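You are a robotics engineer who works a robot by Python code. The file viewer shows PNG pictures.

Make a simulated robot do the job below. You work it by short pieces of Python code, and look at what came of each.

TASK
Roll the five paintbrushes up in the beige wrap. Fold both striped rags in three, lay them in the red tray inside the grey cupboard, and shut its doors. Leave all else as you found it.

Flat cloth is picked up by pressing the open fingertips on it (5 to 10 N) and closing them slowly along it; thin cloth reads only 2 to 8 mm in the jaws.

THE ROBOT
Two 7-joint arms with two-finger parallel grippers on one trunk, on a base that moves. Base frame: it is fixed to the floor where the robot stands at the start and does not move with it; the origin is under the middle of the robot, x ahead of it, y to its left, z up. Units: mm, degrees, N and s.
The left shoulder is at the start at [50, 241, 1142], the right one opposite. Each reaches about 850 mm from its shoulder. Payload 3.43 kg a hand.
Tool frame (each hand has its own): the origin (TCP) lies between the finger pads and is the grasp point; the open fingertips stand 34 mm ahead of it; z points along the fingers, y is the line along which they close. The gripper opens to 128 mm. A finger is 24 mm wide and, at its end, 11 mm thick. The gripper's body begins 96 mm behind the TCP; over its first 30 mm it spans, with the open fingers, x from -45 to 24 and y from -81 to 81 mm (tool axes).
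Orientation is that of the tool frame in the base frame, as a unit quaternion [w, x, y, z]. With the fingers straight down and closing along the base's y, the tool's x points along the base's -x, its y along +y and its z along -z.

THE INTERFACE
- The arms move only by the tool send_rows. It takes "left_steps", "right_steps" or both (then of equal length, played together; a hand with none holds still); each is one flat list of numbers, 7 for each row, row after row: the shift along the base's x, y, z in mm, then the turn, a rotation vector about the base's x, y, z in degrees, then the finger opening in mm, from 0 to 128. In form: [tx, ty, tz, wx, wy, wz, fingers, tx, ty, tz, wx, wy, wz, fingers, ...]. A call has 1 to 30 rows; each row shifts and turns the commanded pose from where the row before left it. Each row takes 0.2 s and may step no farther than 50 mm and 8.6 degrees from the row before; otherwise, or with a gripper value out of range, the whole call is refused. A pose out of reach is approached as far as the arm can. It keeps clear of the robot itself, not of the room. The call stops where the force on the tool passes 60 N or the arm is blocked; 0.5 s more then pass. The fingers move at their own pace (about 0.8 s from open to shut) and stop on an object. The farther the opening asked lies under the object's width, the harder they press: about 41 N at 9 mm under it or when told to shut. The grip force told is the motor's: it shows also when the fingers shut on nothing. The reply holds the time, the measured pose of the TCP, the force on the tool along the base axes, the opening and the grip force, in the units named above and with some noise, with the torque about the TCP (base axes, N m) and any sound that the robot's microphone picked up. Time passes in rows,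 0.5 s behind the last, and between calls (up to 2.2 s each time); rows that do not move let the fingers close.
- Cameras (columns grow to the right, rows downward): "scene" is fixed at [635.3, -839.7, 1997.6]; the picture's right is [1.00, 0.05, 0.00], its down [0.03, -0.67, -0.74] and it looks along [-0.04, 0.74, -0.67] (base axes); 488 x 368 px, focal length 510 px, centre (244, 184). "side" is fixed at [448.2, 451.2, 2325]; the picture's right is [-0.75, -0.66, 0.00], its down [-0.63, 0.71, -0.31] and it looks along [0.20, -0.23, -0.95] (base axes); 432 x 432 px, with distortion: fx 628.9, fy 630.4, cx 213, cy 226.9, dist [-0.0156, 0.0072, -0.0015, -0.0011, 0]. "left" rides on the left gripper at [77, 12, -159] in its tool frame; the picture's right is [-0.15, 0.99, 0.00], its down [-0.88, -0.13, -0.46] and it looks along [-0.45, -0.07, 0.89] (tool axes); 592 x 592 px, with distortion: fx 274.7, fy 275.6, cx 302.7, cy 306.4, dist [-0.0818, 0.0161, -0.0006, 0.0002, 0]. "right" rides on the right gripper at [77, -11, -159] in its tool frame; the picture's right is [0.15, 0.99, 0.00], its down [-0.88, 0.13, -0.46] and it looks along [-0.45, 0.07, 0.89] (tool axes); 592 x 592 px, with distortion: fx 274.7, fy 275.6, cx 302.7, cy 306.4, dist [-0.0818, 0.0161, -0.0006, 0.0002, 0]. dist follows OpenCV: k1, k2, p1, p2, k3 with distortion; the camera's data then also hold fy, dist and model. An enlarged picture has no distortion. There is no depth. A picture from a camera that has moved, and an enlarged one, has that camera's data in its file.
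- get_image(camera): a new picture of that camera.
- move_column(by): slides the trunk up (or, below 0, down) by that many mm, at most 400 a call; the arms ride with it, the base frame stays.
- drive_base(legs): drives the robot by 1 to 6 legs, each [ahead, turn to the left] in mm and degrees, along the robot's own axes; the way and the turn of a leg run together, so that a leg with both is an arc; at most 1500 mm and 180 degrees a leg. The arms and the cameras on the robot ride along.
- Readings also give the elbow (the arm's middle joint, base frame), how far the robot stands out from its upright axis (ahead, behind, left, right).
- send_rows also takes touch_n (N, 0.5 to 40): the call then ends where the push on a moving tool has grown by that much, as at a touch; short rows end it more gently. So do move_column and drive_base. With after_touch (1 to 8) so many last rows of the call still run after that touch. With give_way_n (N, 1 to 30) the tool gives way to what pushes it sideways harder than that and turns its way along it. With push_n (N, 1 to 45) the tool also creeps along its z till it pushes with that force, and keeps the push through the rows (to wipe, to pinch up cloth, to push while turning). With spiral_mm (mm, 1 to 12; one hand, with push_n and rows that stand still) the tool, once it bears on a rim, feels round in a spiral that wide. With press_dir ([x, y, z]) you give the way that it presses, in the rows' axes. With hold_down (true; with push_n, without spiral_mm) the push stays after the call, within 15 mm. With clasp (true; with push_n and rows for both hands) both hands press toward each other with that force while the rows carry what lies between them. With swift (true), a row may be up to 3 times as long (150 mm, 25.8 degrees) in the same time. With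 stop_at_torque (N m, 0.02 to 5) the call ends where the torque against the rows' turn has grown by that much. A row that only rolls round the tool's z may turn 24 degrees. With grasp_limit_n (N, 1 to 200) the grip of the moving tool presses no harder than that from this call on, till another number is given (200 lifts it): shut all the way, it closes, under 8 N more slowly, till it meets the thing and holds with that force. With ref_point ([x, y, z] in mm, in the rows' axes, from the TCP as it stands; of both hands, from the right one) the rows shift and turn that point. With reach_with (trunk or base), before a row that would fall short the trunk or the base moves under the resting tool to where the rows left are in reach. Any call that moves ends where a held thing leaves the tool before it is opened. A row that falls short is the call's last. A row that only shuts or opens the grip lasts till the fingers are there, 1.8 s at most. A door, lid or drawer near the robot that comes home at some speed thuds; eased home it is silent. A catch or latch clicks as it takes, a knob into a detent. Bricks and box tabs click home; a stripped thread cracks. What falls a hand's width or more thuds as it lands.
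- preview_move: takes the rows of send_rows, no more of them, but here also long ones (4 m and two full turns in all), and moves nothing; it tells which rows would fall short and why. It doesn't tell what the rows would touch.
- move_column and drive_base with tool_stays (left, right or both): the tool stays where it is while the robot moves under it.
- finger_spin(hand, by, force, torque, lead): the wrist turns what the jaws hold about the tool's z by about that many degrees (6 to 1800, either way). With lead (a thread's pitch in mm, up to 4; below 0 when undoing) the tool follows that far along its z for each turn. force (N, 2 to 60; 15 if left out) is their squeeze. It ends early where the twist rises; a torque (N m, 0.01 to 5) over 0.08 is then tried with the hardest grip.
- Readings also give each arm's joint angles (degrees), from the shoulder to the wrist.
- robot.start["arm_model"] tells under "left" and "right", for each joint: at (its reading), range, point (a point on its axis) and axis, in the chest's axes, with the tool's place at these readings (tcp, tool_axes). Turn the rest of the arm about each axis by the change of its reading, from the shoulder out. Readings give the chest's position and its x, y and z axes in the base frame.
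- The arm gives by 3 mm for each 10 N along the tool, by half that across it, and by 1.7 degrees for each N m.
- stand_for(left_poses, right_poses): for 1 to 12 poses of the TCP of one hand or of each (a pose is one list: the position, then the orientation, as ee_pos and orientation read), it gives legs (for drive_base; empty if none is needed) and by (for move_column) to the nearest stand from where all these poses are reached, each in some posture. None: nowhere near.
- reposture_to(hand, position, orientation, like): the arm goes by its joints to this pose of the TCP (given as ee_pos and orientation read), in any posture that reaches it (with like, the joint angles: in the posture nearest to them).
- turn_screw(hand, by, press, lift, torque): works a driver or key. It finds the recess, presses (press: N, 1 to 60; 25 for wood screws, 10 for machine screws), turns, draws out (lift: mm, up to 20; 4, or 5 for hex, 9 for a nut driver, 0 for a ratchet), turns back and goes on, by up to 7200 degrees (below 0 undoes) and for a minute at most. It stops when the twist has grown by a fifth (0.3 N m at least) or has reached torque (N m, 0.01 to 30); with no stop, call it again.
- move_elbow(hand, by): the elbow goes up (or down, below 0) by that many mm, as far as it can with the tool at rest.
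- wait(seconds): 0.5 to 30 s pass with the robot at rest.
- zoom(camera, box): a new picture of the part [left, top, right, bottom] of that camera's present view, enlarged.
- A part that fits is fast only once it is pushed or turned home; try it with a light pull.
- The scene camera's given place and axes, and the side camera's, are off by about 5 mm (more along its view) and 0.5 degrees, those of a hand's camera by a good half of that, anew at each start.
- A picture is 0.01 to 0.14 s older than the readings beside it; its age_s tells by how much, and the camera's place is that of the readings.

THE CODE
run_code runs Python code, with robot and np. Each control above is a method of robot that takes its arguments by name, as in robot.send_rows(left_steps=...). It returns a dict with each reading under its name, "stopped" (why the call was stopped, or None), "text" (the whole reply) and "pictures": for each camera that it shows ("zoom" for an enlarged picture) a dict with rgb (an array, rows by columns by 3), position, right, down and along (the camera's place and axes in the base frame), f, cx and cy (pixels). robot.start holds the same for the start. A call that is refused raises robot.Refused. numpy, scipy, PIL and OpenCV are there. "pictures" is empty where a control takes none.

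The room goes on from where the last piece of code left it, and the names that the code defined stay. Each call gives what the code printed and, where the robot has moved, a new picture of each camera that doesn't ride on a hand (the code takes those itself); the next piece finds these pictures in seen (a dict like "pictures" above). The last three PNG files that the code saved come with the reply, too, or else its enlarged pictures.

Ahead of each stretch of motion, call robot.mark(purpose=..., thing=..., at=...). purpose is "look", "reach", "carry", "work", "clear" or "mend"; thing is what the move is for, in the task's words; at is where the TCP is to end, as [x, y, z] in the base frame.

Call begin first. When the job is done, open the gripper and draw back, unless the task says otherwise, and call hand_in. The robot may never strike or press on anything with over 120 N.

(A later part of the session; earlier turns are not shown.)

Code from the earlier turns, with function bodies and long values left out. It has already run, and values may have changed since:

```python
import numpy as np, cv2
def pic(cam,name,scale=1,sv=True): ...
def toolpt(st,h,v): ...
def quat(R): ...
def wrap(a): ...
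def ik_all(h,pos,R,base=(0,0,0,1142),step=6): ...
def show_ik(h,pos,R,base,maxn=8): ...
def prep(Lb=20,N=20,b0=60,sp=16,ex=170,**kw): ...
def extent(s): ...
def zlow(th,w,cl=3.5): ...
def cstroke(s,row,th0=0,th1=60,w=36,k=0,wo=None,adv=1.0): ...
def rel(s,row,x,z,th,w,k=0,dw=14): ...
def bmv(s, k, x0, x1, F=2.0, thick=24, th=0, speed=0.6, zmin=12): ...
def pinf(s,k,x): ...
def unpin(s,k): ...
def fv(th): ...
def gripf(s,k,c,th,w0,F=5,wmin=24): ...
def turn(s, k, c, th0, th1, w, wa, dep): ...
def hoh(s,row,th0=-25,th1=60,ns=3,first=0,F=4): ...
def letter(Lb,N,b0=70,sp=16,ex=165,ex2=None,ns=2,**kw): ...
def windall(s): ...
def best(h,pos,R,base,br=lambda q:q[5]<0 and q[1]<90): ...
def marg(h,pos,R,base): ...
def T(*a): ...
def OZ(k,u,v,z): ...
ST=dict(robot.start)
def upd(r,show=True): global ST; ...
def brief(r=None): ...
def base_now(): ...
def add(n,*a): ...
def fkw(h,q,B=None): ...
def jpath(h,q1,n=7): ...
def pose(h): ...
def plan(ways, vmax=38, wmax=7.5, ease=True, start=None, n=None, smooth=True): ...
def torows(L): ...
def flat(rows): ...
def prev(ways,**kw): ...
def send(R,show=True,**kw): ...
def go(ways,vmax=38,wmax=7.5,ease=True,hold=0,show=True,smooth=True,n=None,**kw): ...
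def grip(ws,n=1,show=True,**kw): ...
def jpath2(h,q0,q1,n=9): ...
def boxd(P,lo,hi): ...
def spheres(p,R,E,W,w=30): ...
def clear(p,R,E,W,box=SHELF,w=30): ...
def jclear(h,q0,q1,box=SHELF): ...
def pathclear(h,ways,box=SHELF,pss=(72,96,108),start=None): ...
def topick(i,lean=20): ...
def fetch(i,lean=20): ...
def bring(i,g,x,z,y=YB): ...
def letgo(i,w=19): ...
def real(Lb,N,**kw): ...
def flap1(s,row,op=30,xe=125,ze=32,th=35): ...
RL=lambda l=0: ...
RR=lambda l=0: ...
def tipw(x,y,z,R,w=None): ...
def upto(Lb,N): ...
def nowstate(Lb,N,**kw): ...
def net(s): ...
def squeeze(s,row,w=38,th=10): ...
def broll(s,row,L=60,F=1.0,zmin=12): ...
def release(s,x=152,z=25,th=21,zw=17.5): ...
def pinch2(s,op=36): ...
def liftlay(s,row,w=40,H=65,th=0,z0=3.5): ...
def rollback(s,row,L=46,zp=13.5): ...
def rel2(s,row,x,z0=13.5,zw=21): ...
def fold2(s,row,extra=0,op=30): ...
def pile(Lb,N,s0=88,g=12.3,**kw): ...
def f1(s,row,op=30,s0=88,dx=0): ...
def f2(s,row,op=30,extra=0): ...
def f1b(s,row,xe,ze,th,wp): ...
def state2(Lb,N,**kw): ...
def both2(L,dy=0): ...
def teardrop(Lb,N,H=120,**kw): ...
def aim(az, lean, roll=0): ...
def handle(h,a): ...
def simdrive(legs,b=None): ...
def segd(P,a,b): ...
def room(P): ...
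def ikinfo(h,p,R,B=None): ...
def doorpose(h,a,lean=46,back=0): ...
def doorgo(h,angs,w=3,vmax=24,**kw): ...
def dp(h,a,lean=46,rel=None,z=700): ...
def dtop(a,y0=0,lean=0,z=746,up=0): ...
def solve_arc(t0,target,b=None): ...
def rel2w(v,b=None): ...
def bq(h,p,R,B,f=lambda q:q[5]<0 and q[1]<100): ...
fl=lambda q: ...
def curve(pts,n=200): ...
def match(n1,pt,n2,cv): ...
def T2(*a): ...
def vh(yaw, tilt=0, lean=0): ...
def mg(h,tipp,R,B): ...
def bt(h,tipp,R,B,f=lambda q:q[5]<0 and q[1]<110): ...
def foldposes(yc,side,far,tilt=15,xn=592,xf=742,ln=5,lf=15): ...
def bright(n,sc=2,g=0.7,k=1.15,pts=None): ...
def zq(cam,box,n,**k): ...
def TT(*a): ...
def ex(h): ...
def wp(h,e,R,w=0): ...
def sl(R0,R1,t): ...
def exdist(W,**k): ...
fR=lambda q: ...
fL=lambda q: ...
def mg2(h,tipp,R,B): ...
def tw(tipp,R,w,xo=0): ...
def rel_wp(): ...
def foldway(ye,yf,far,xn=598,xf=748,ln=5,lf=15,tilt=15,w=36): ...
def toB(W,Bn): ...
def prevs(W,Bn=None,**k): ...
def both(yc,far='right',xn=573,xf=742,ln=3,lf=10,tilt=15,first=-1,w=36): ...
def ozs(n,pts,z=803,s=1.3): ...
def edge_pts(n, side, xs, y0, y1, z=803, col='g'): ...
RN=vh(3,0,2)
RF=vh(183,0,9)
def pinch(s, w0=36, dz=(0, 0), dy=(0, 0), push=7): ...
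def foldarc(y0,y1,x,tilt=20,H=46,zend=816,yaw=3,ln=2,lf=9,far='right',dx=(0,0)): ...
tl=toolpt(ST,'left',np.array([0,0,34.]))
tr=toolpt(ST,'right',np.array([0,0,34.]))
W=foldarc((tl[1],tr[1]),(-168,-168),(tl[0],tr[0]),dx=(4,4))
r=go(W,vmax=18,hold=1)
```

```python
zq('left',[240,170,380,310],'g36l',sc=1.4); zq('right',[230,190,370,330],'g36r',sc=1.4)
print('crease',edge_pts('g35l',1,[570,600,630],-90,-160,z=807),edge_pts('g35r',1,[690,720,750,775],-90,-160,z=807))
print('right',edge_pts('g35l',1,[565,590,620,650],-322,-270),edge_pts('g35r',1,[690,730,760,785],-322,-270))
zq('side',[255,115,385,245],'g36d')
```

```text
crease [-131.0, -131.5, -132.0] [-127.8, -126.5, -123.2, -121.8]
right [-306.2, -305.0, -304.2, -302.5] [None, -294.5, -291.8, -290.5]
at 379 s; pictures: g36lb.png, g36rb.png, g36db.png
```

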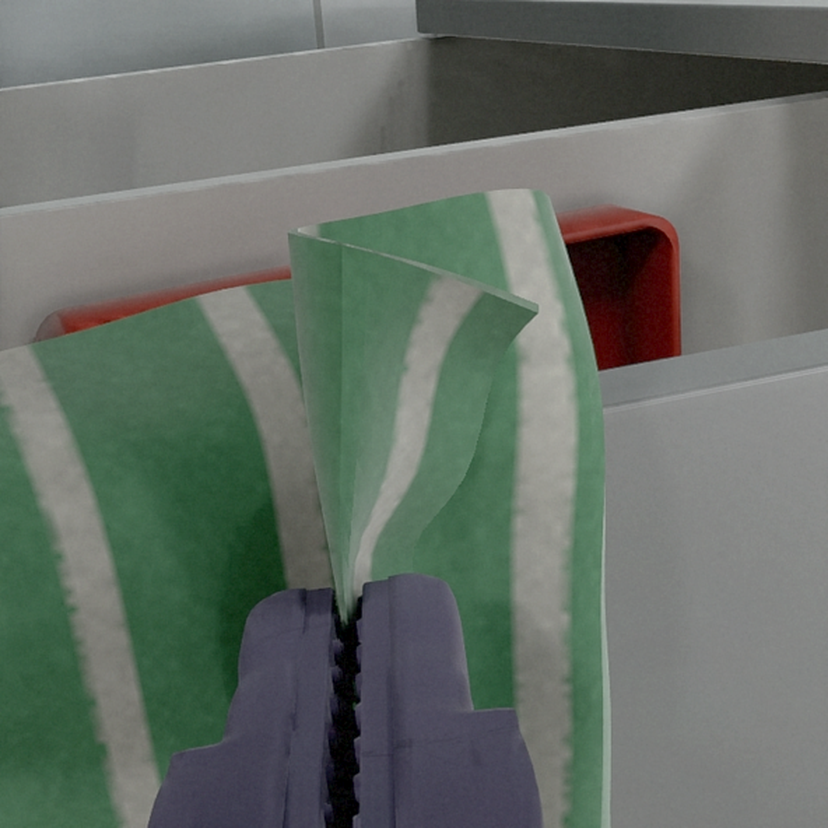

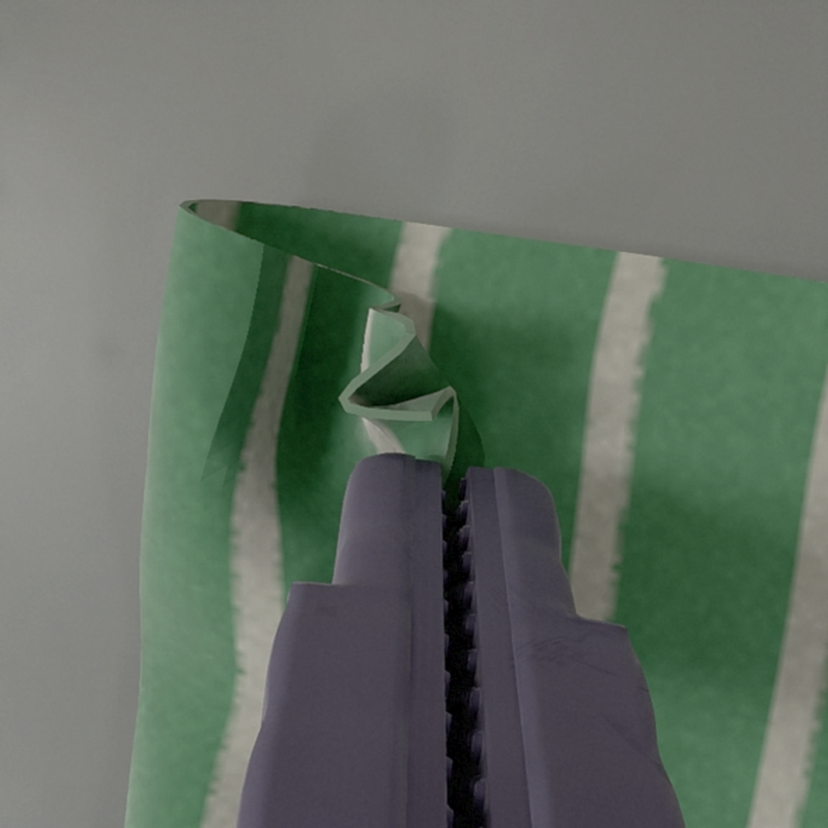

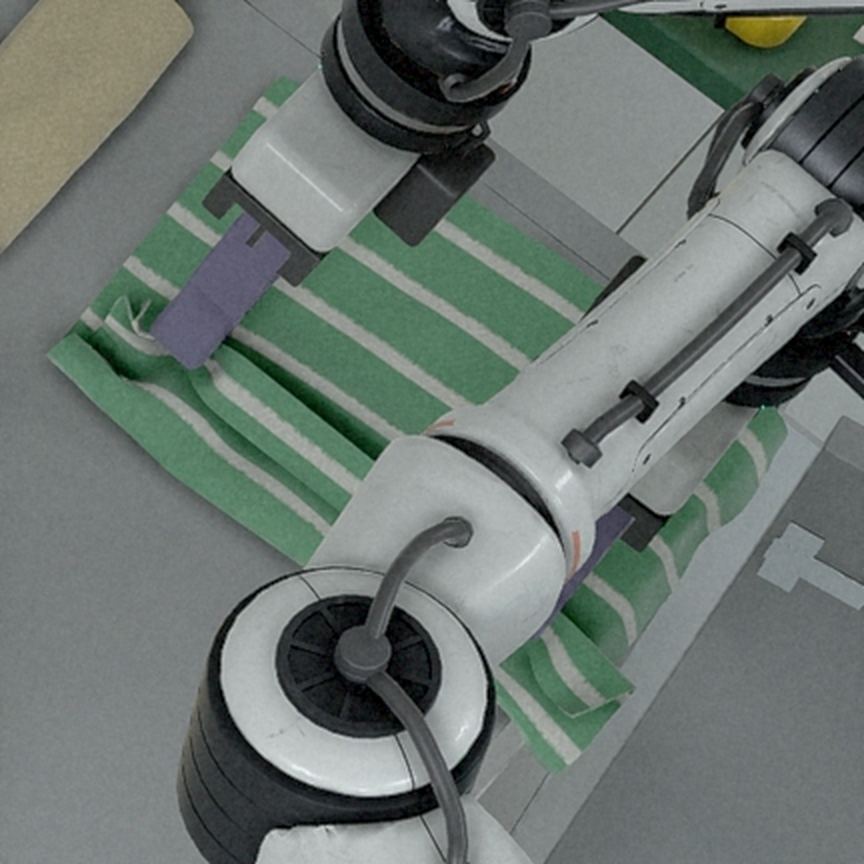

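```python
tl=toolpt(ST,'left',np.array([0,0,34.])); tr=toolpt(ST,'right',np.array([0,0,34.])); print(tl,tr)
W={'left':[tw(tl+[0,0,2],vh(3,-17,2),24),tw(tl+[0,0,5],vh(3,-10,2),50),tw(tl+[0,1,5],vh(3,-3,2),52),tw(tl+[0,2,4],vh(3,2,2),52)],
   'right':[tw(tr+[0,-11,2],vh(183,-17,9),24),tw(tr+[0,-20,2],vh(183,-10,9),34),tw(tr+[0,-36,1],vh(183,-4,9),36),tw(tr+[0,-54,0],vh(183,0,9),36)]}
print(prevs(W))
robot.mark(purpose='work',thing='green striped rag (first fold)',at=[579,-166,850])
r=go(W,vmax=12,wmax=6,hold=1); print(r['stopped'])
zq('left',[220,170,400,350],'g37l',sc=1.4); zq('right',[200,180,400,380],'g37r',sc=1.4); zq('side',[255,115,385,245],'g37d')
```

```text
[ 579.9 -168.4  813.3] [ 751.  -170.2  814.1]
preview 4 rows: every row is in reach
left [578.7, -165.1, 851.5] F [-1.2, 0.5, 0.7] w 51.7 g 0.0 q [78, 11, -96, 96, 75, -82, 102] E [595.0, 139.0, 1129.0]
right [746.3, -225.0, 848.4] F [0.1, 0.5, 0.0] w 37.1 g 0.1 q [79, 12, -94, 66, -104, 73, 42] E [481.0, -412.0, 1137.0]
base [191.8, -61.0, -11.8] chest [194.7, -62.2, 1197.0] t 380.6
None
at 381 s; pictures: scene, side, g37lb.png, g37rb.png, g37db.png
```

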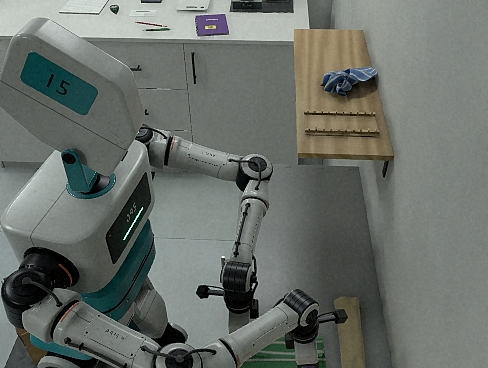

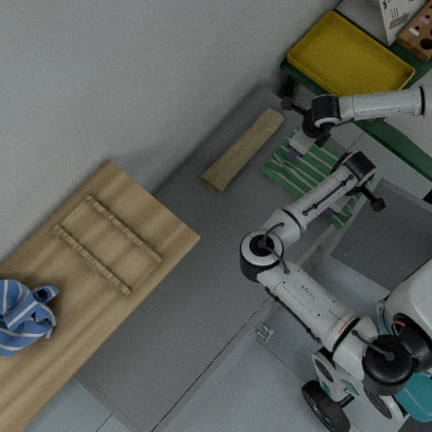

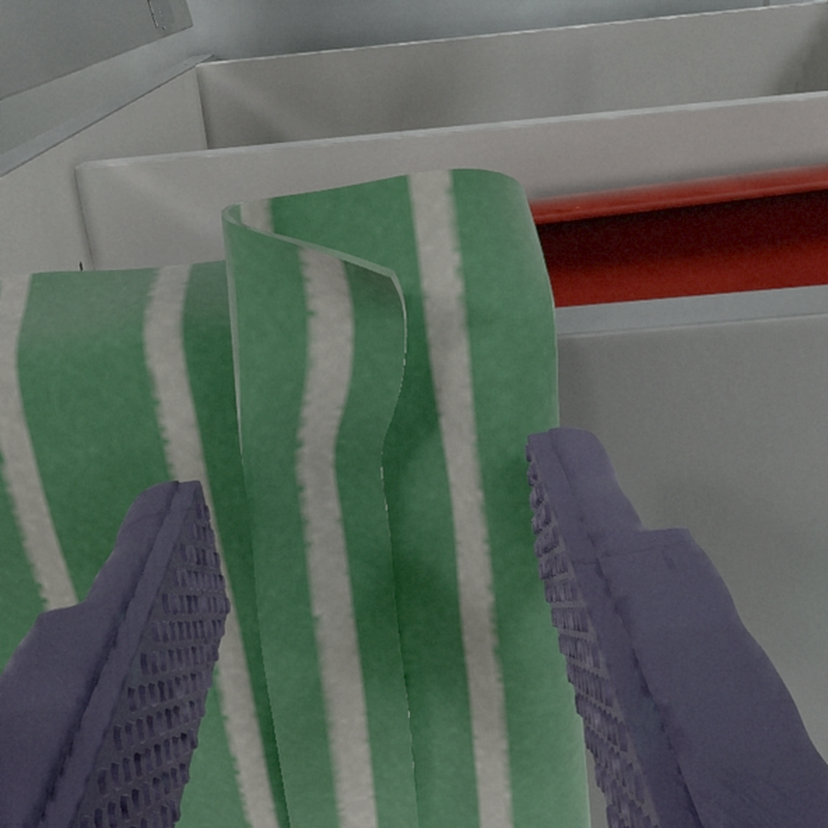

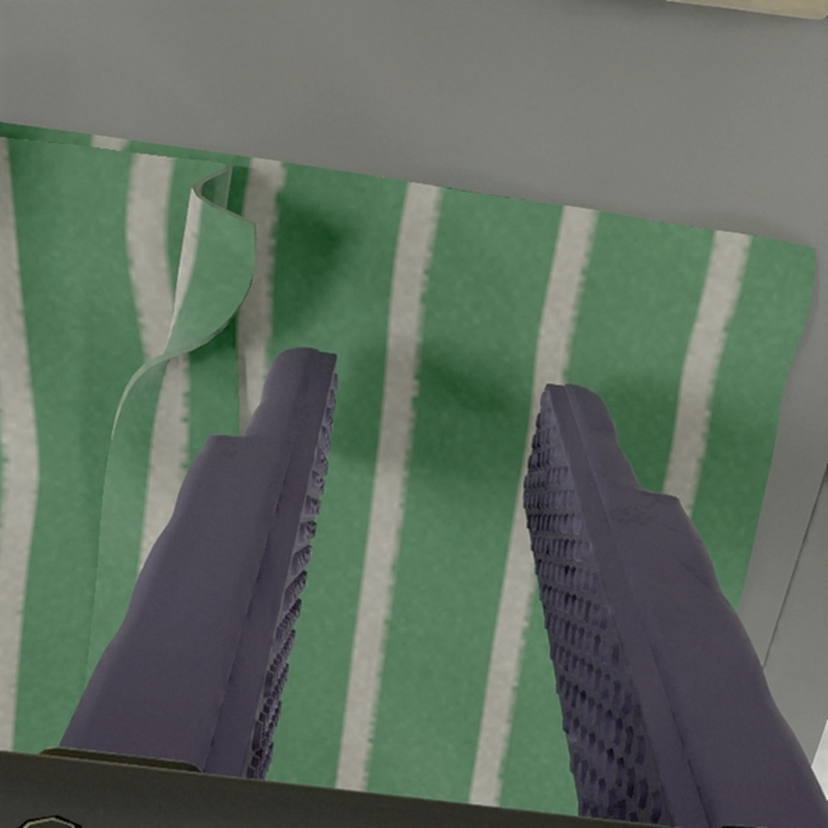

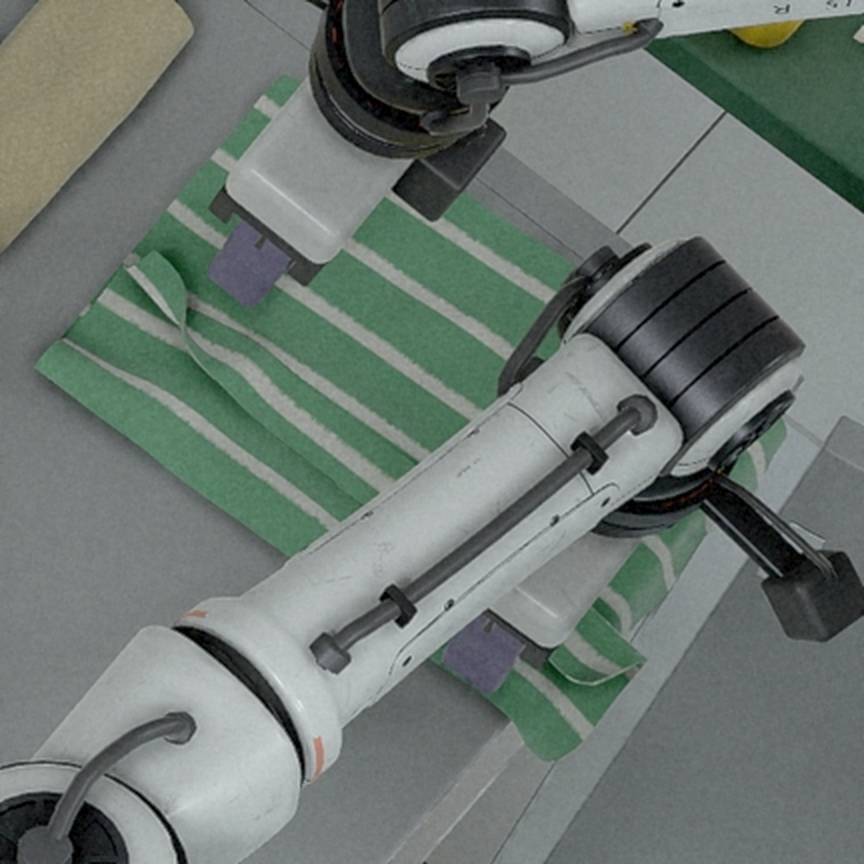

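```python
print('near corner',TT(('g37l',398,275,1.4),('g37d',551,664,2)))
print('near apex',TT(('g37l',226,212,1.4),('g37d',641,668,2)))
print('near crease end',TT(('g37l',505,176,1.4),('g37d',555,760,2)))
cv=np.array([(185,325),(190,350),(215,378),(260,420),(320,470),(375,505)])/2
for pt in [(118,420),(108,500),(98,580),(90,660)]:
    print('edge far',match('g37r',(pt[0]/1.4,pt[1]/1.4),'g37d',cv))
for z in (808,814,820):
    print(z,'L edge',[np.round(OZ('g37l',u/1.4,v/1.4,z))[:2].tolist() for u,v in [(383,470),(400,650),(415,820)]],'apex',[np.round(OZ('g37l',u/1.4,v/1.4,z))[:2].tolist() for u,v in [(243,470),(265,680),(285,820)]])
    print(z,'R edge',[np.round(OZ('g37r',u/1.4,v/1.4,z))[:2].tolist() for u,v in [(118,420),(98,580),(90,660)]],'side',[np.round(OZ('g37d',u/2,v/2,z))[:2].tolist() for u,v in [(190,350),(260,420),(375,505)]])
pic('left','g38l',1.3,sv=False); zq('scene',[240,320,340,368],'g38s')
```

```text
near corner (array([ 552. , -162.9,  791.7]), [8.0, 8.0])
near apex (array([ 531.3, -187.1,  795.3]), [0.4, 0.4])
near crease end (array([ 533.1, -140.6,  780.5]), [1.3, 1.3])
edge far (array([ 742.4, -166.7,  812.4]), 0.1, array([ 98., 178.]))
edge far (array([ 725.1, -165.8,  808.3]), 0.1, array([113., 194.]))
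edge far (array([ 707.4, -165.1,  806.2]), 0.1, array([130., 210.]))
edge far (array([ 688.8, -165.2,  804.8]), 0.1, array([148., 225.]))
808 L edge [[573.0, -165.0], [609.0, -165.0], [648.0, -165.0]] apex [[571.0, -188.0], [613.0, -191.0], [647.0, -191.0]]
808 R edge [[741.0, -166.0], [708.0, -166.0], [690.0, -166.0]] side [[746.0, -169.0], [707.0, -164.0], [650.0, -166.0]]
814 L edge [[571.0, -164.0], [605.0, -164.0], [644.0, -165.0]] apex [[569.0, -187.0], [610.0, -190.0], [642.0, -190.0]]
814 R edge [[743.0, -167.0], [711.0, -167.0], [694.0, -167.0]] side [[745.0, -167.0], [706.0, -162.0], [650.0, -164.0]]
820 L edge [[568.0, -164.0], [602.0, -164.0], [639.0, -164.0]] apex [[566.0, -186.0], [606.0, -188.0], [637.0, -189.0]]
820 R edge [[744.0, -168.0], [713.0, -168.0], [697.0, -168.0]] side [[744.0, -164.0], [705.0, -160.0], [649.0, -162.0]]
at 381 s; pictures: g38sb.png
```

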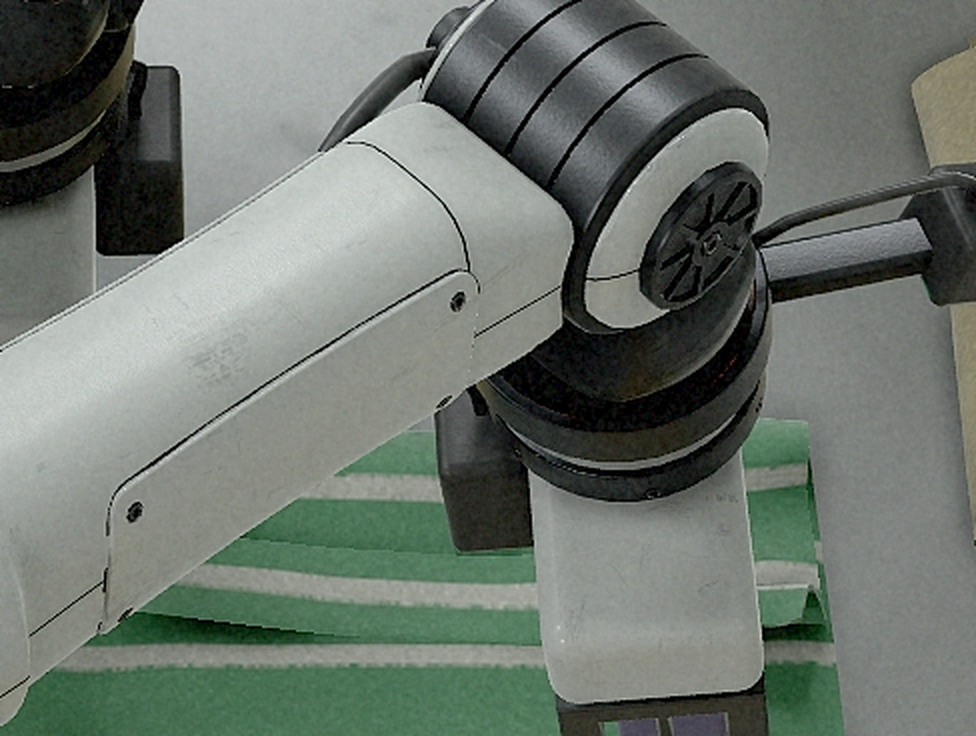

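```python
RN=vh(2,0,2); RF=vh(182,0,9)
W={'left':[tw((580,-167,817),RN,48),tw((580,-171,815),RN,44),tw((580,-173,806.8),RN,42)],
   'right':[tw((751,-218,836),RF,40),tw((750,-176,834),RF,44),tw((749,-173,809.4),RF,42)]}
robot.mark(purpose='mend',thing='green striped rag (doubled hem)',at=[580,-193,841])
r=go(W,vmax=22,hold=1); print(r['stopped'])
zq('left',[230,190,390,350],'g39l',sc=1.4); zq('right',[220,190,380,350],'g39r',sc=1.4)
```

```text
left [579.0, -172.9, 840.3] F [-1.4, 0.1, 0.5] w 42.8 g 0.0 q [77, 8, -97, 92, 74, -82, 100] E [593.0, 124.0, 1124.0]
right [742.7, -172.7, 842.3] F [2.2, -0.4, 1.3] w 41.8 g 0.0 q [78, 4, -95, 62, -105, 74, 47] E [491.0, -374.0, 1132.0]
base [191.8, -61.0, -11.8] chest [194.7, -62.1, 1197.0] t 382.3
None
at 382 s; pictures: scene, side, g39lb.png, g39rb.png
```

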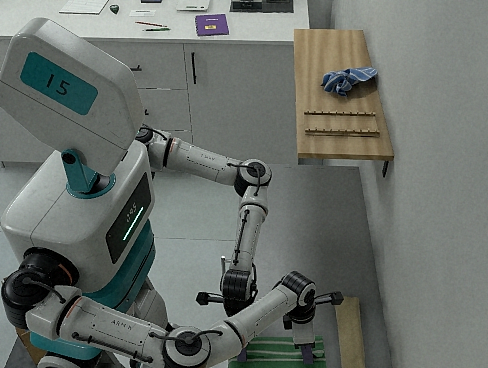

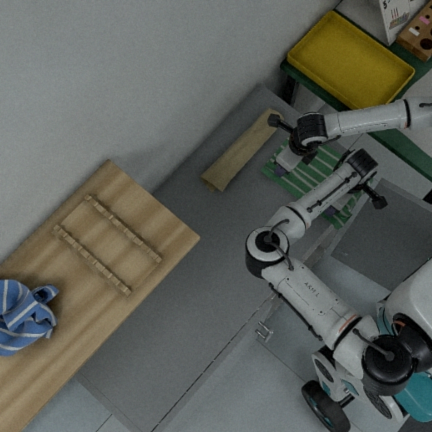

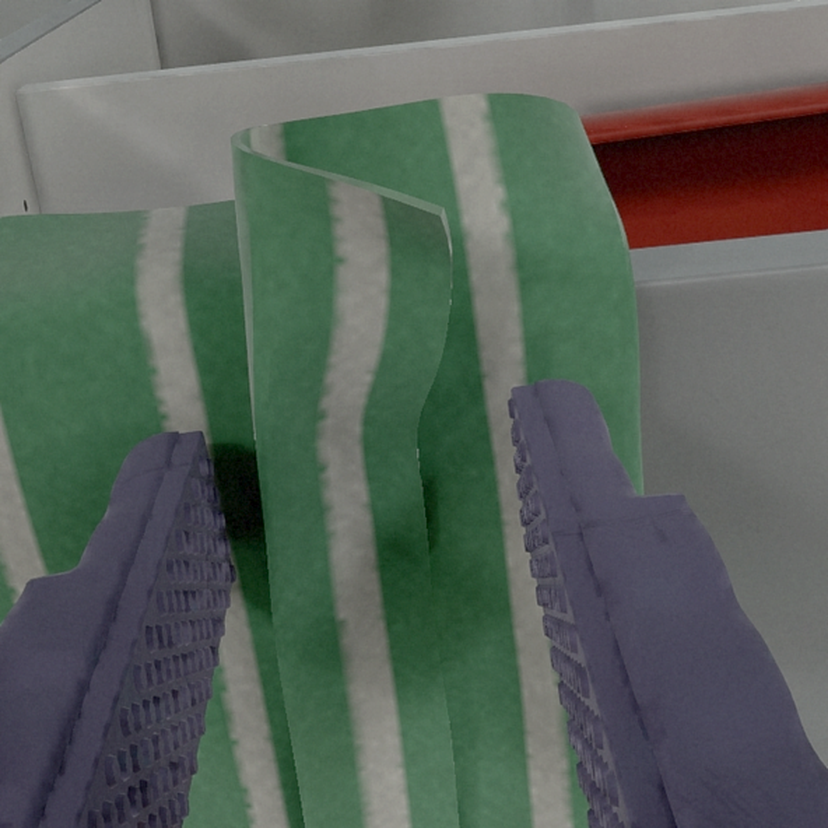

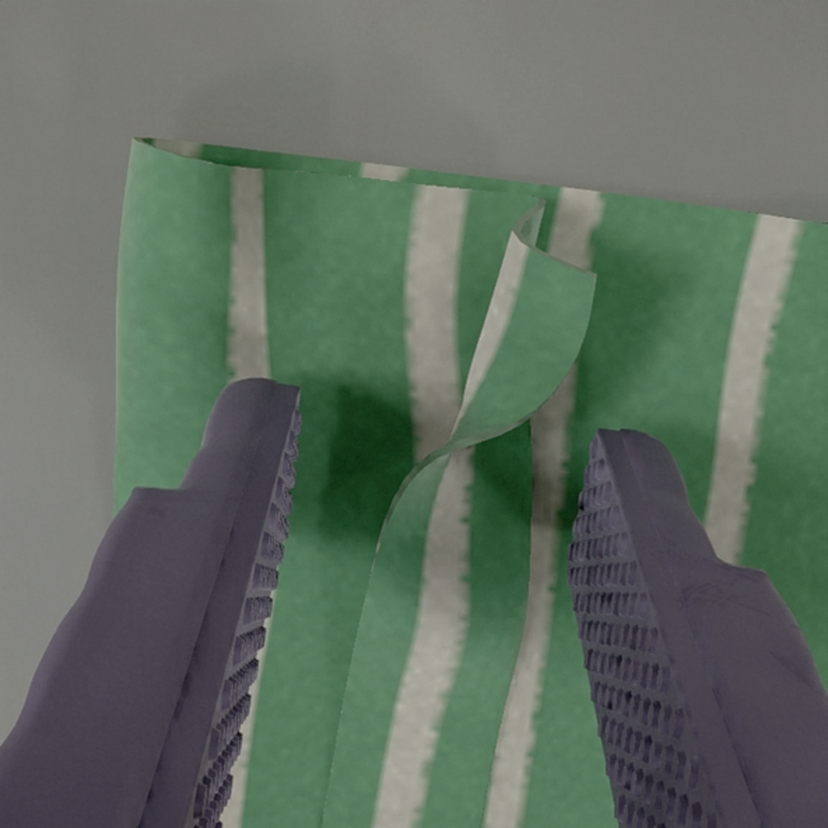

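```python
rows=[]; pw=42
for w in (36,30,24,18,14):
    rows.append([0,-(pw-w)/2,0,0,0,0,w]); pw=w
r=send({'left':rows,'right':rows}); print(r['stopped'])
zq('left',[230,190,390,350],'g40l',sc=1.4); zq('right',[220,190,380,350],'g40r',sc=1.4); zq('side',[255,115,385,245],'g40d')
```

```text
left [578.6, -186.9, 840.0] F [-1.6, 0.8, 0.9] w 13.9 g 0.2 q [77, 5, -98, 89, 76, -81, 100] E [591.0, 110.0, 1127.0]
right [743.5, -186.8, 842.2] F [0.8, 0.9, 0.4] w 13.3 g 0.1 q [78, 6, -95, 63, -105, 73, 46] E [488.0, -385.0, 1133.0]
base [191.8, -61.0, -11.8] chest [194.8, -62.2, 1197.1] t 383.6
None
at 384 s; pictures: scene, side, g40lb.png, g40rb.png, g40db.png
```

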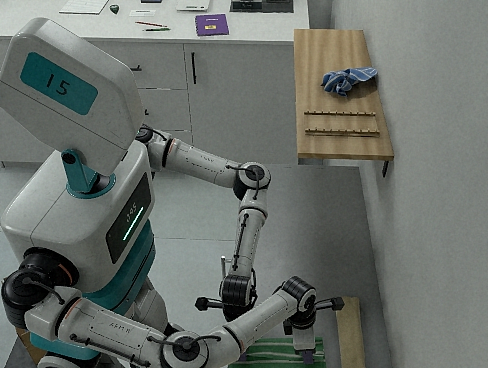

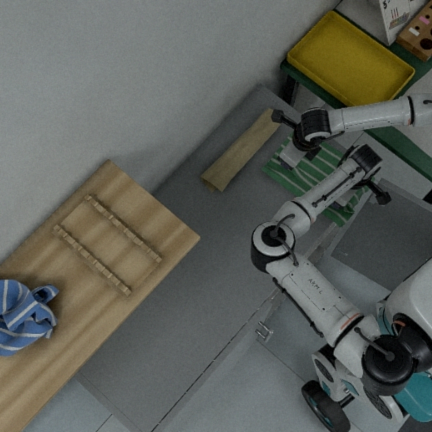

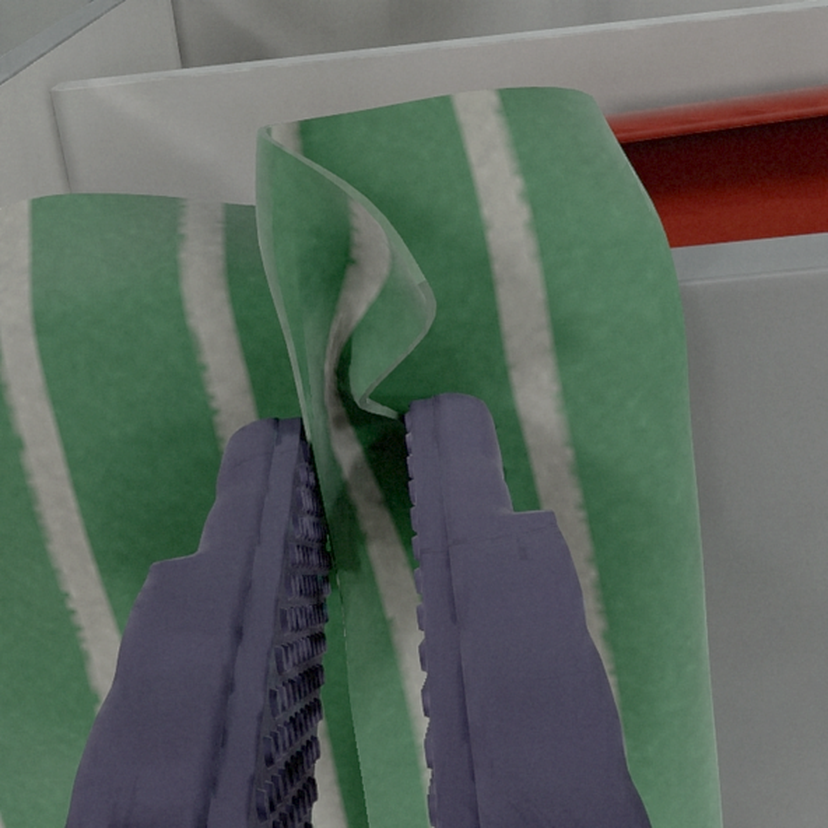

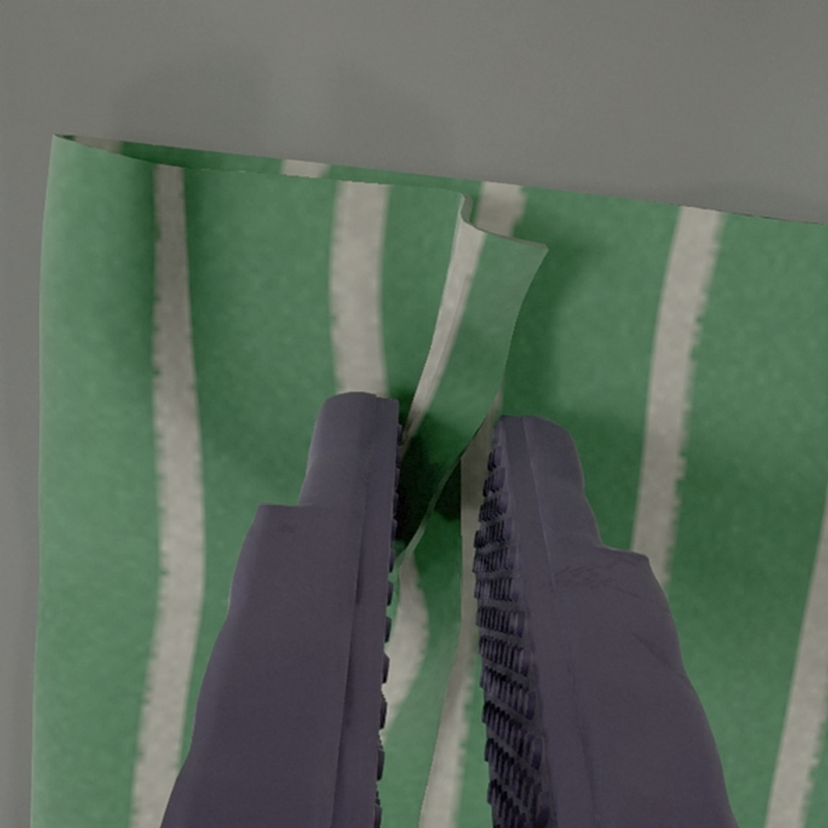

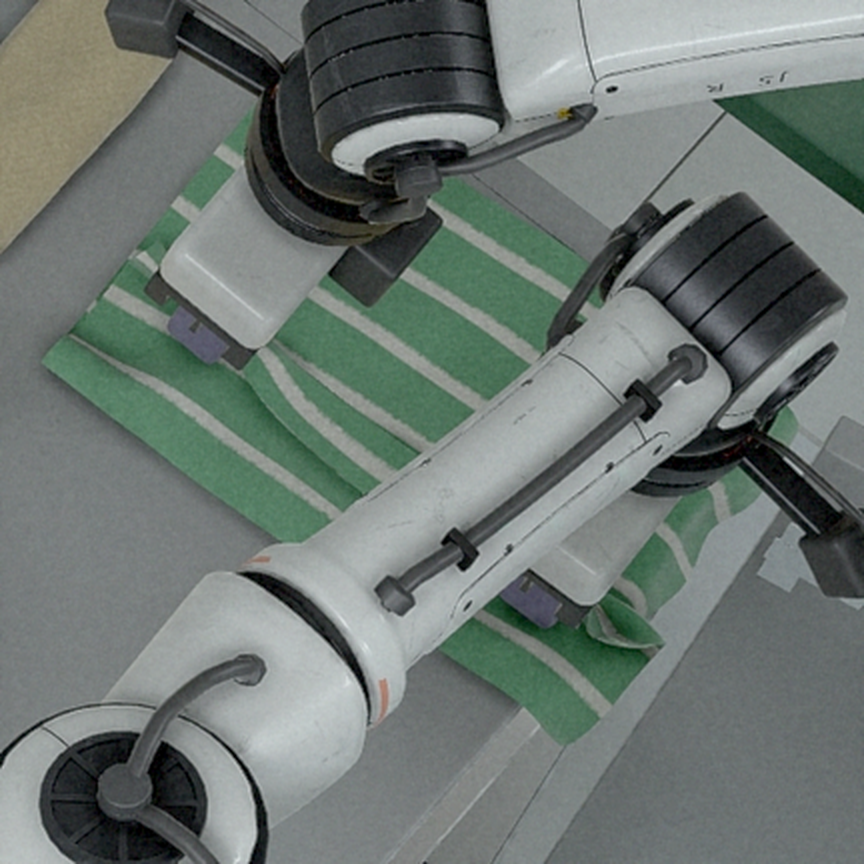

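```python
for tilt in (20,28,35):
  for ln in (2,-8,12):
    W={'left':[tw((541,-176,806),vh(2,0,ln),36),tw((541,-190,815),vh(2,-tilt/2,ln),0),tw((541,-200,812),vh(2,-tilt,ln),0),tw((541,-230,812),vh(2,-tilt/2,ln),30)],
       'right':[tw((749,-190,810),RF,0),tw((751,-190,820),vh(182,-tilt/2,9),0),tw((751,-192,815),vh(182,-tilt,9),0),tw((751,-222,815),vh(182,-tilt/2,9),30)]}
    print(tilt,ln,prevs(W))
print('corner',TT(('g40l',434,305,1.4),('g40d',600,606,2)),TT(('g40l',434,305,1.4),('g40d',586,622,2)),'apex',TT(('g40l',262,130,1.4),('g40d',662,645,2)))
```

```text
20 2 preview 7 rows: every row is in reach
20 -8 preview 7 rows: every row is in reach
20 12 preview 7 rows: every row is in reach
28 2 preview 8 rows: left hand would fall short: row 5, 6 (row 5: the arm would meet the robot's body; short by 3.0 mm and 2.0 degrees)
28 -8 preview 8 rows: left hand would fall short: row 6 (row 6: the arm would meet the robot's body; short by 10.0 mm and 2.0 degrees)
28 12 preview 8 rows: left hand would fall short: row 5, 6 (row 5: the arm would meet the robot's body; short by 4.0 mm and 3.0 degrees)
35 2 preview 10 rows: left hand would fall short: row 6, 7 (row 6: the arm would meet the robot's body; short by 8.0 mm and 7.0 degrees)
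35 -8 preview 10 rows: left hand would fall short: row 6, 7 (row 6: the arm would meet the robot's body; short by 7.0 mm and 6.0 degrees)
35 12 preview 10 rows: left hand would fall short: row 6, 7 (row 6: the arm would meet the robot's body; short by 8.0 mm and 7.0 degrees)
corner (array([ 551.4, -178.9,  829.4]), [6.4, 6.4]) (array([ 554.3, -177.8,  814. ]), [4.4, 4.4]) apex (array([ 529.6, -196.9,  801.9]), [1.6, 1.6])
at 384 s; pictures: scene, side
```

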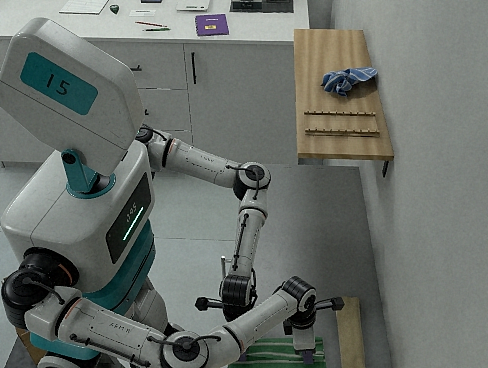

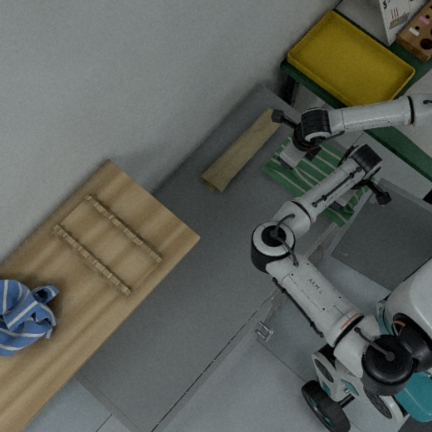

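```python
W={'left':[tw((580,-178,810),RN,42),tw((562,-179,812),RN,46),tw((544,-179,806),RN,46)],
   'right':[tw((749,-190,809.6),RF,6),tw((749,-191,809.6),RF,0),tw((749,-191,809.6),RF,0)]}
r=go(W,vmax=14,hold=2); print(r['stopped'])
zq('left',[230,200,390,360],'g41l',sc=1.4); zq('right',[220,190,380,350],'g41r',sc=1.4); zq('side',[300,165,380,245],'g41d')
```

```text
left [543.0, -179.2, 840.6] F [-1.8, 0.5, 1.4] w 45.9 g 0.0 q [77, 6, -98, 96, 74, -83, 107] E [591.0, 113.0, 1123.0]
right [743.3, -190.5, 843.9] F [1.7, 0.3, 0.3] w 2.0 g 41.1 q [78, 7, -94, 63, -104, 74, 45] E [488.0, -387.0, 1133.0]
base [191.8, -61.0, -11.8] chest [194.7, -62.1, 1197.1] t 385.2
None
at 385 s; pictures: scene, side, g41lb.png, g41rb.png, g41db.png
```

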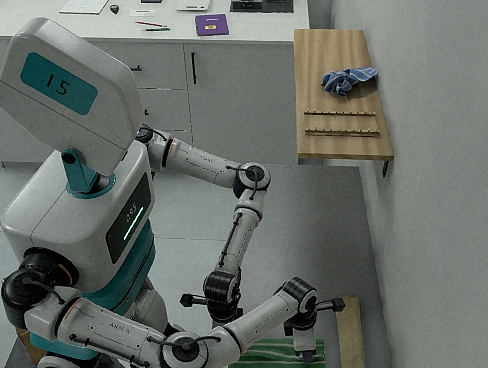

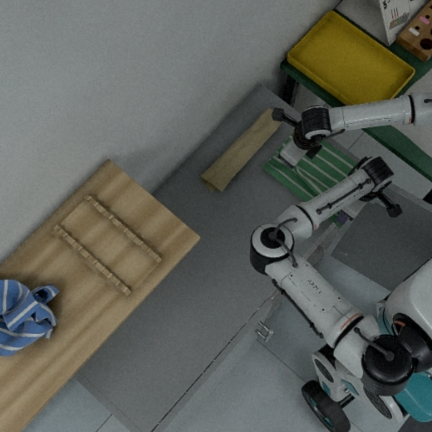

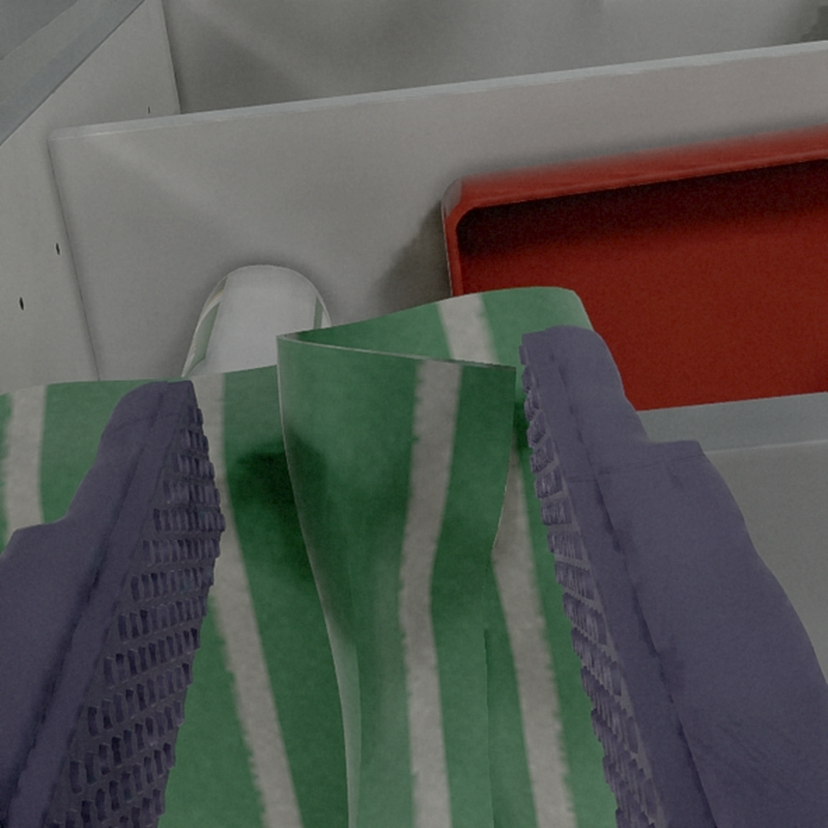

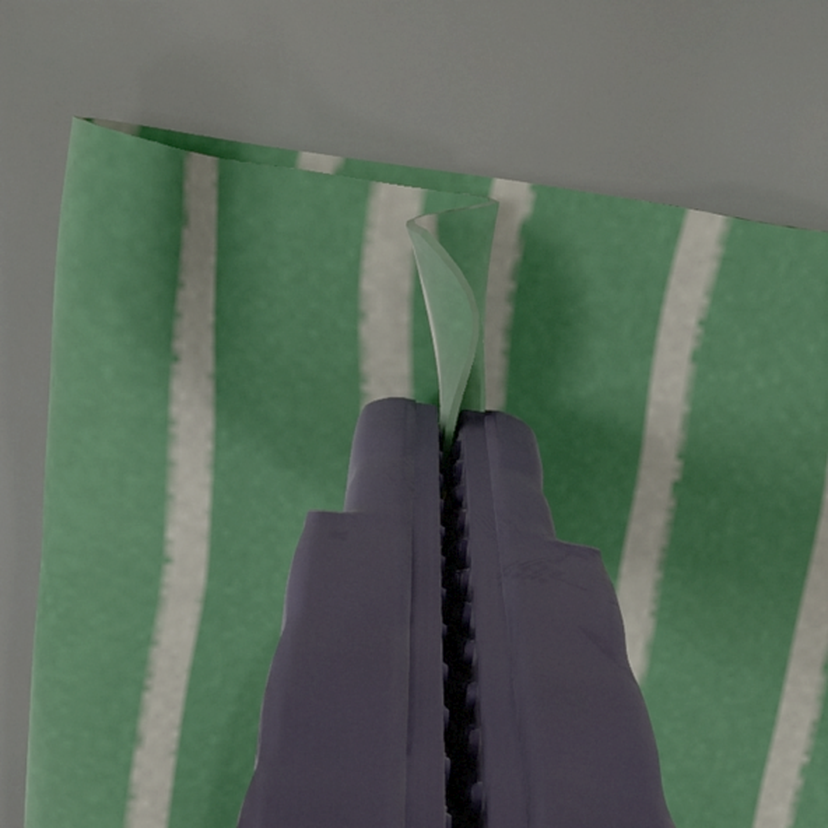

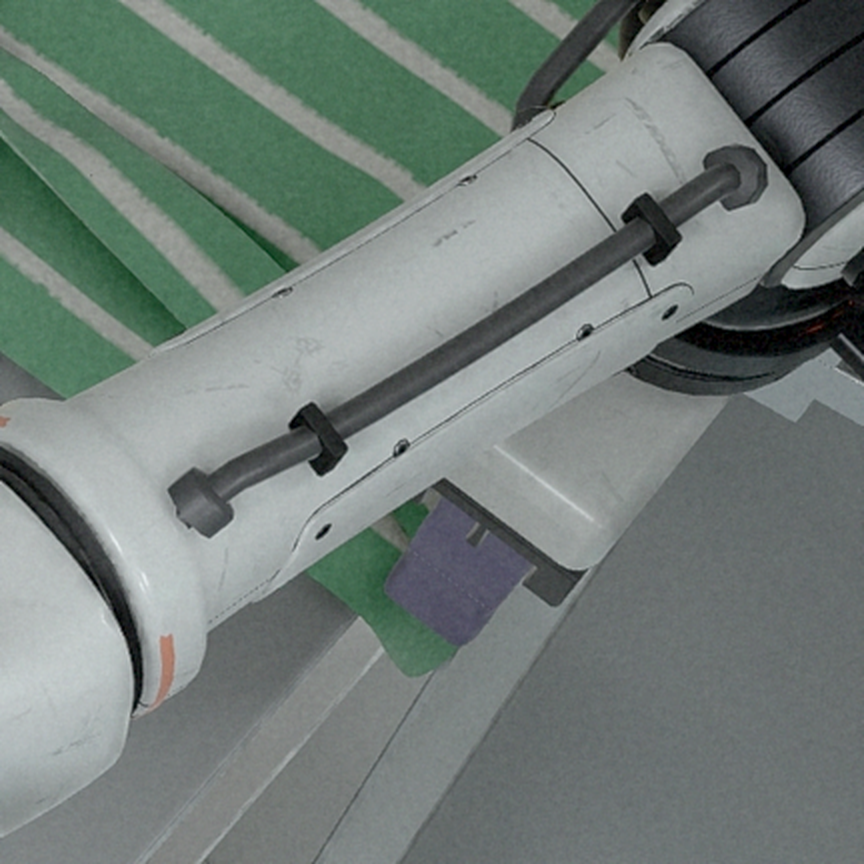

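```python
print(TT(('g39l',445,212,1.4),('g41l',515,367,1.4)),TT(('g39l',233,137,1.4),('g41l',278,337,1.4)),TT(('g39l',462,96,1.4),('g41l',462,296,1.4)))
for z in (790,800,810,820): print(z,np.round(OZ('g41l',515/1.4,367/1.4,z)),np.round(OZ('g41l',278/1.4,337/1.4,z)),np.round(OZ('g41l',493/1.4,570/1.4,z)))
zq('scene',[205,325,275,368],'g41s')
```

```text
(array([ 546.8, -157.3,  779.1]), [1.6, 1.6]) (array([ 529.8, -189.3,  797.7]), [2.3, 2.3]) (array([ 527.4, -159.9,  796.9]), [4.1, 4.1])
790 [ 542. -157.  790.] [ 533. -192.  790.] [ 578. -162.  790.]
800 [ 538. -157.  800.] [ 529. -191.  800.] [ 572. -163.  800.]
810 [ 534. -158.  810.] [ 526. -190.  810.] [ 566. -163.  810.]
820 [ 530. -159.  820.] [ 522. -189.  820.] [ 560. -164.  820.]
at 385 s; pictures: g41sb.png
```

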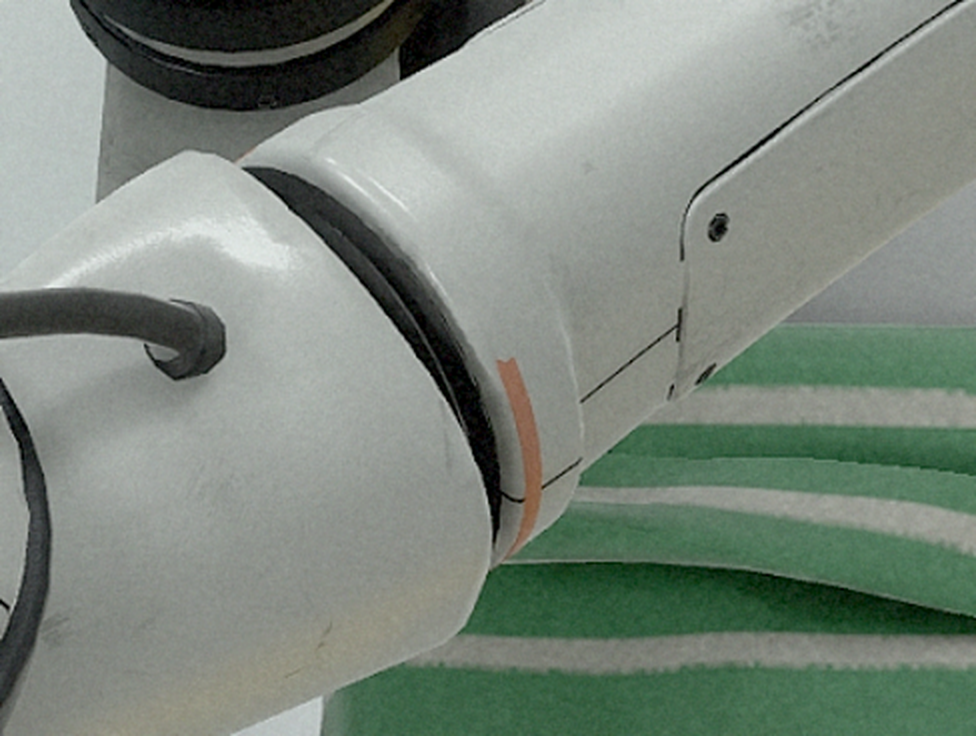

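```python
RT=vh(2,8,2)
W={'left':[tw((540,-174,804),vh(2,4,2),54),tw((539,-174,797.5),RT,54)]}
r=go(W,vmax=8,show=False)
rows=[]; pw=54
for w in (46,38,30,22,16):
    rows.append([0,-(pw-w)/2+0.6,0.2,0,0,0,w]); pw=w
r=send({'left':rows}); print(r['stopped'])
zq('left',[230,200,390,360],'g42l',sc=1.4); zq('side',[290,155,380,245],'g42d')
```

```text
left [538.2, -185.4, 831.6] F [-1.5, 1.4, 0.8] w 15.6 g 0.1 q [74, 10, -98, 101, 68, -76, 108] E [590.0, 138.0, 1109.0]
right [743.3, -190.5, 843.8] F [1.8, 0.1, 0.3] w 2.0 g 40.8 q [78, 7, -94, 63, -104, 74, 45] E [488.0, -387.0, 1133.0]
base [191.8, -61.0, -11.8] chest [194.7, -62.2, 1197.1] t 387.6
None
at 388 s; pictures: scene, side, g42lb.png, g42db.png
```

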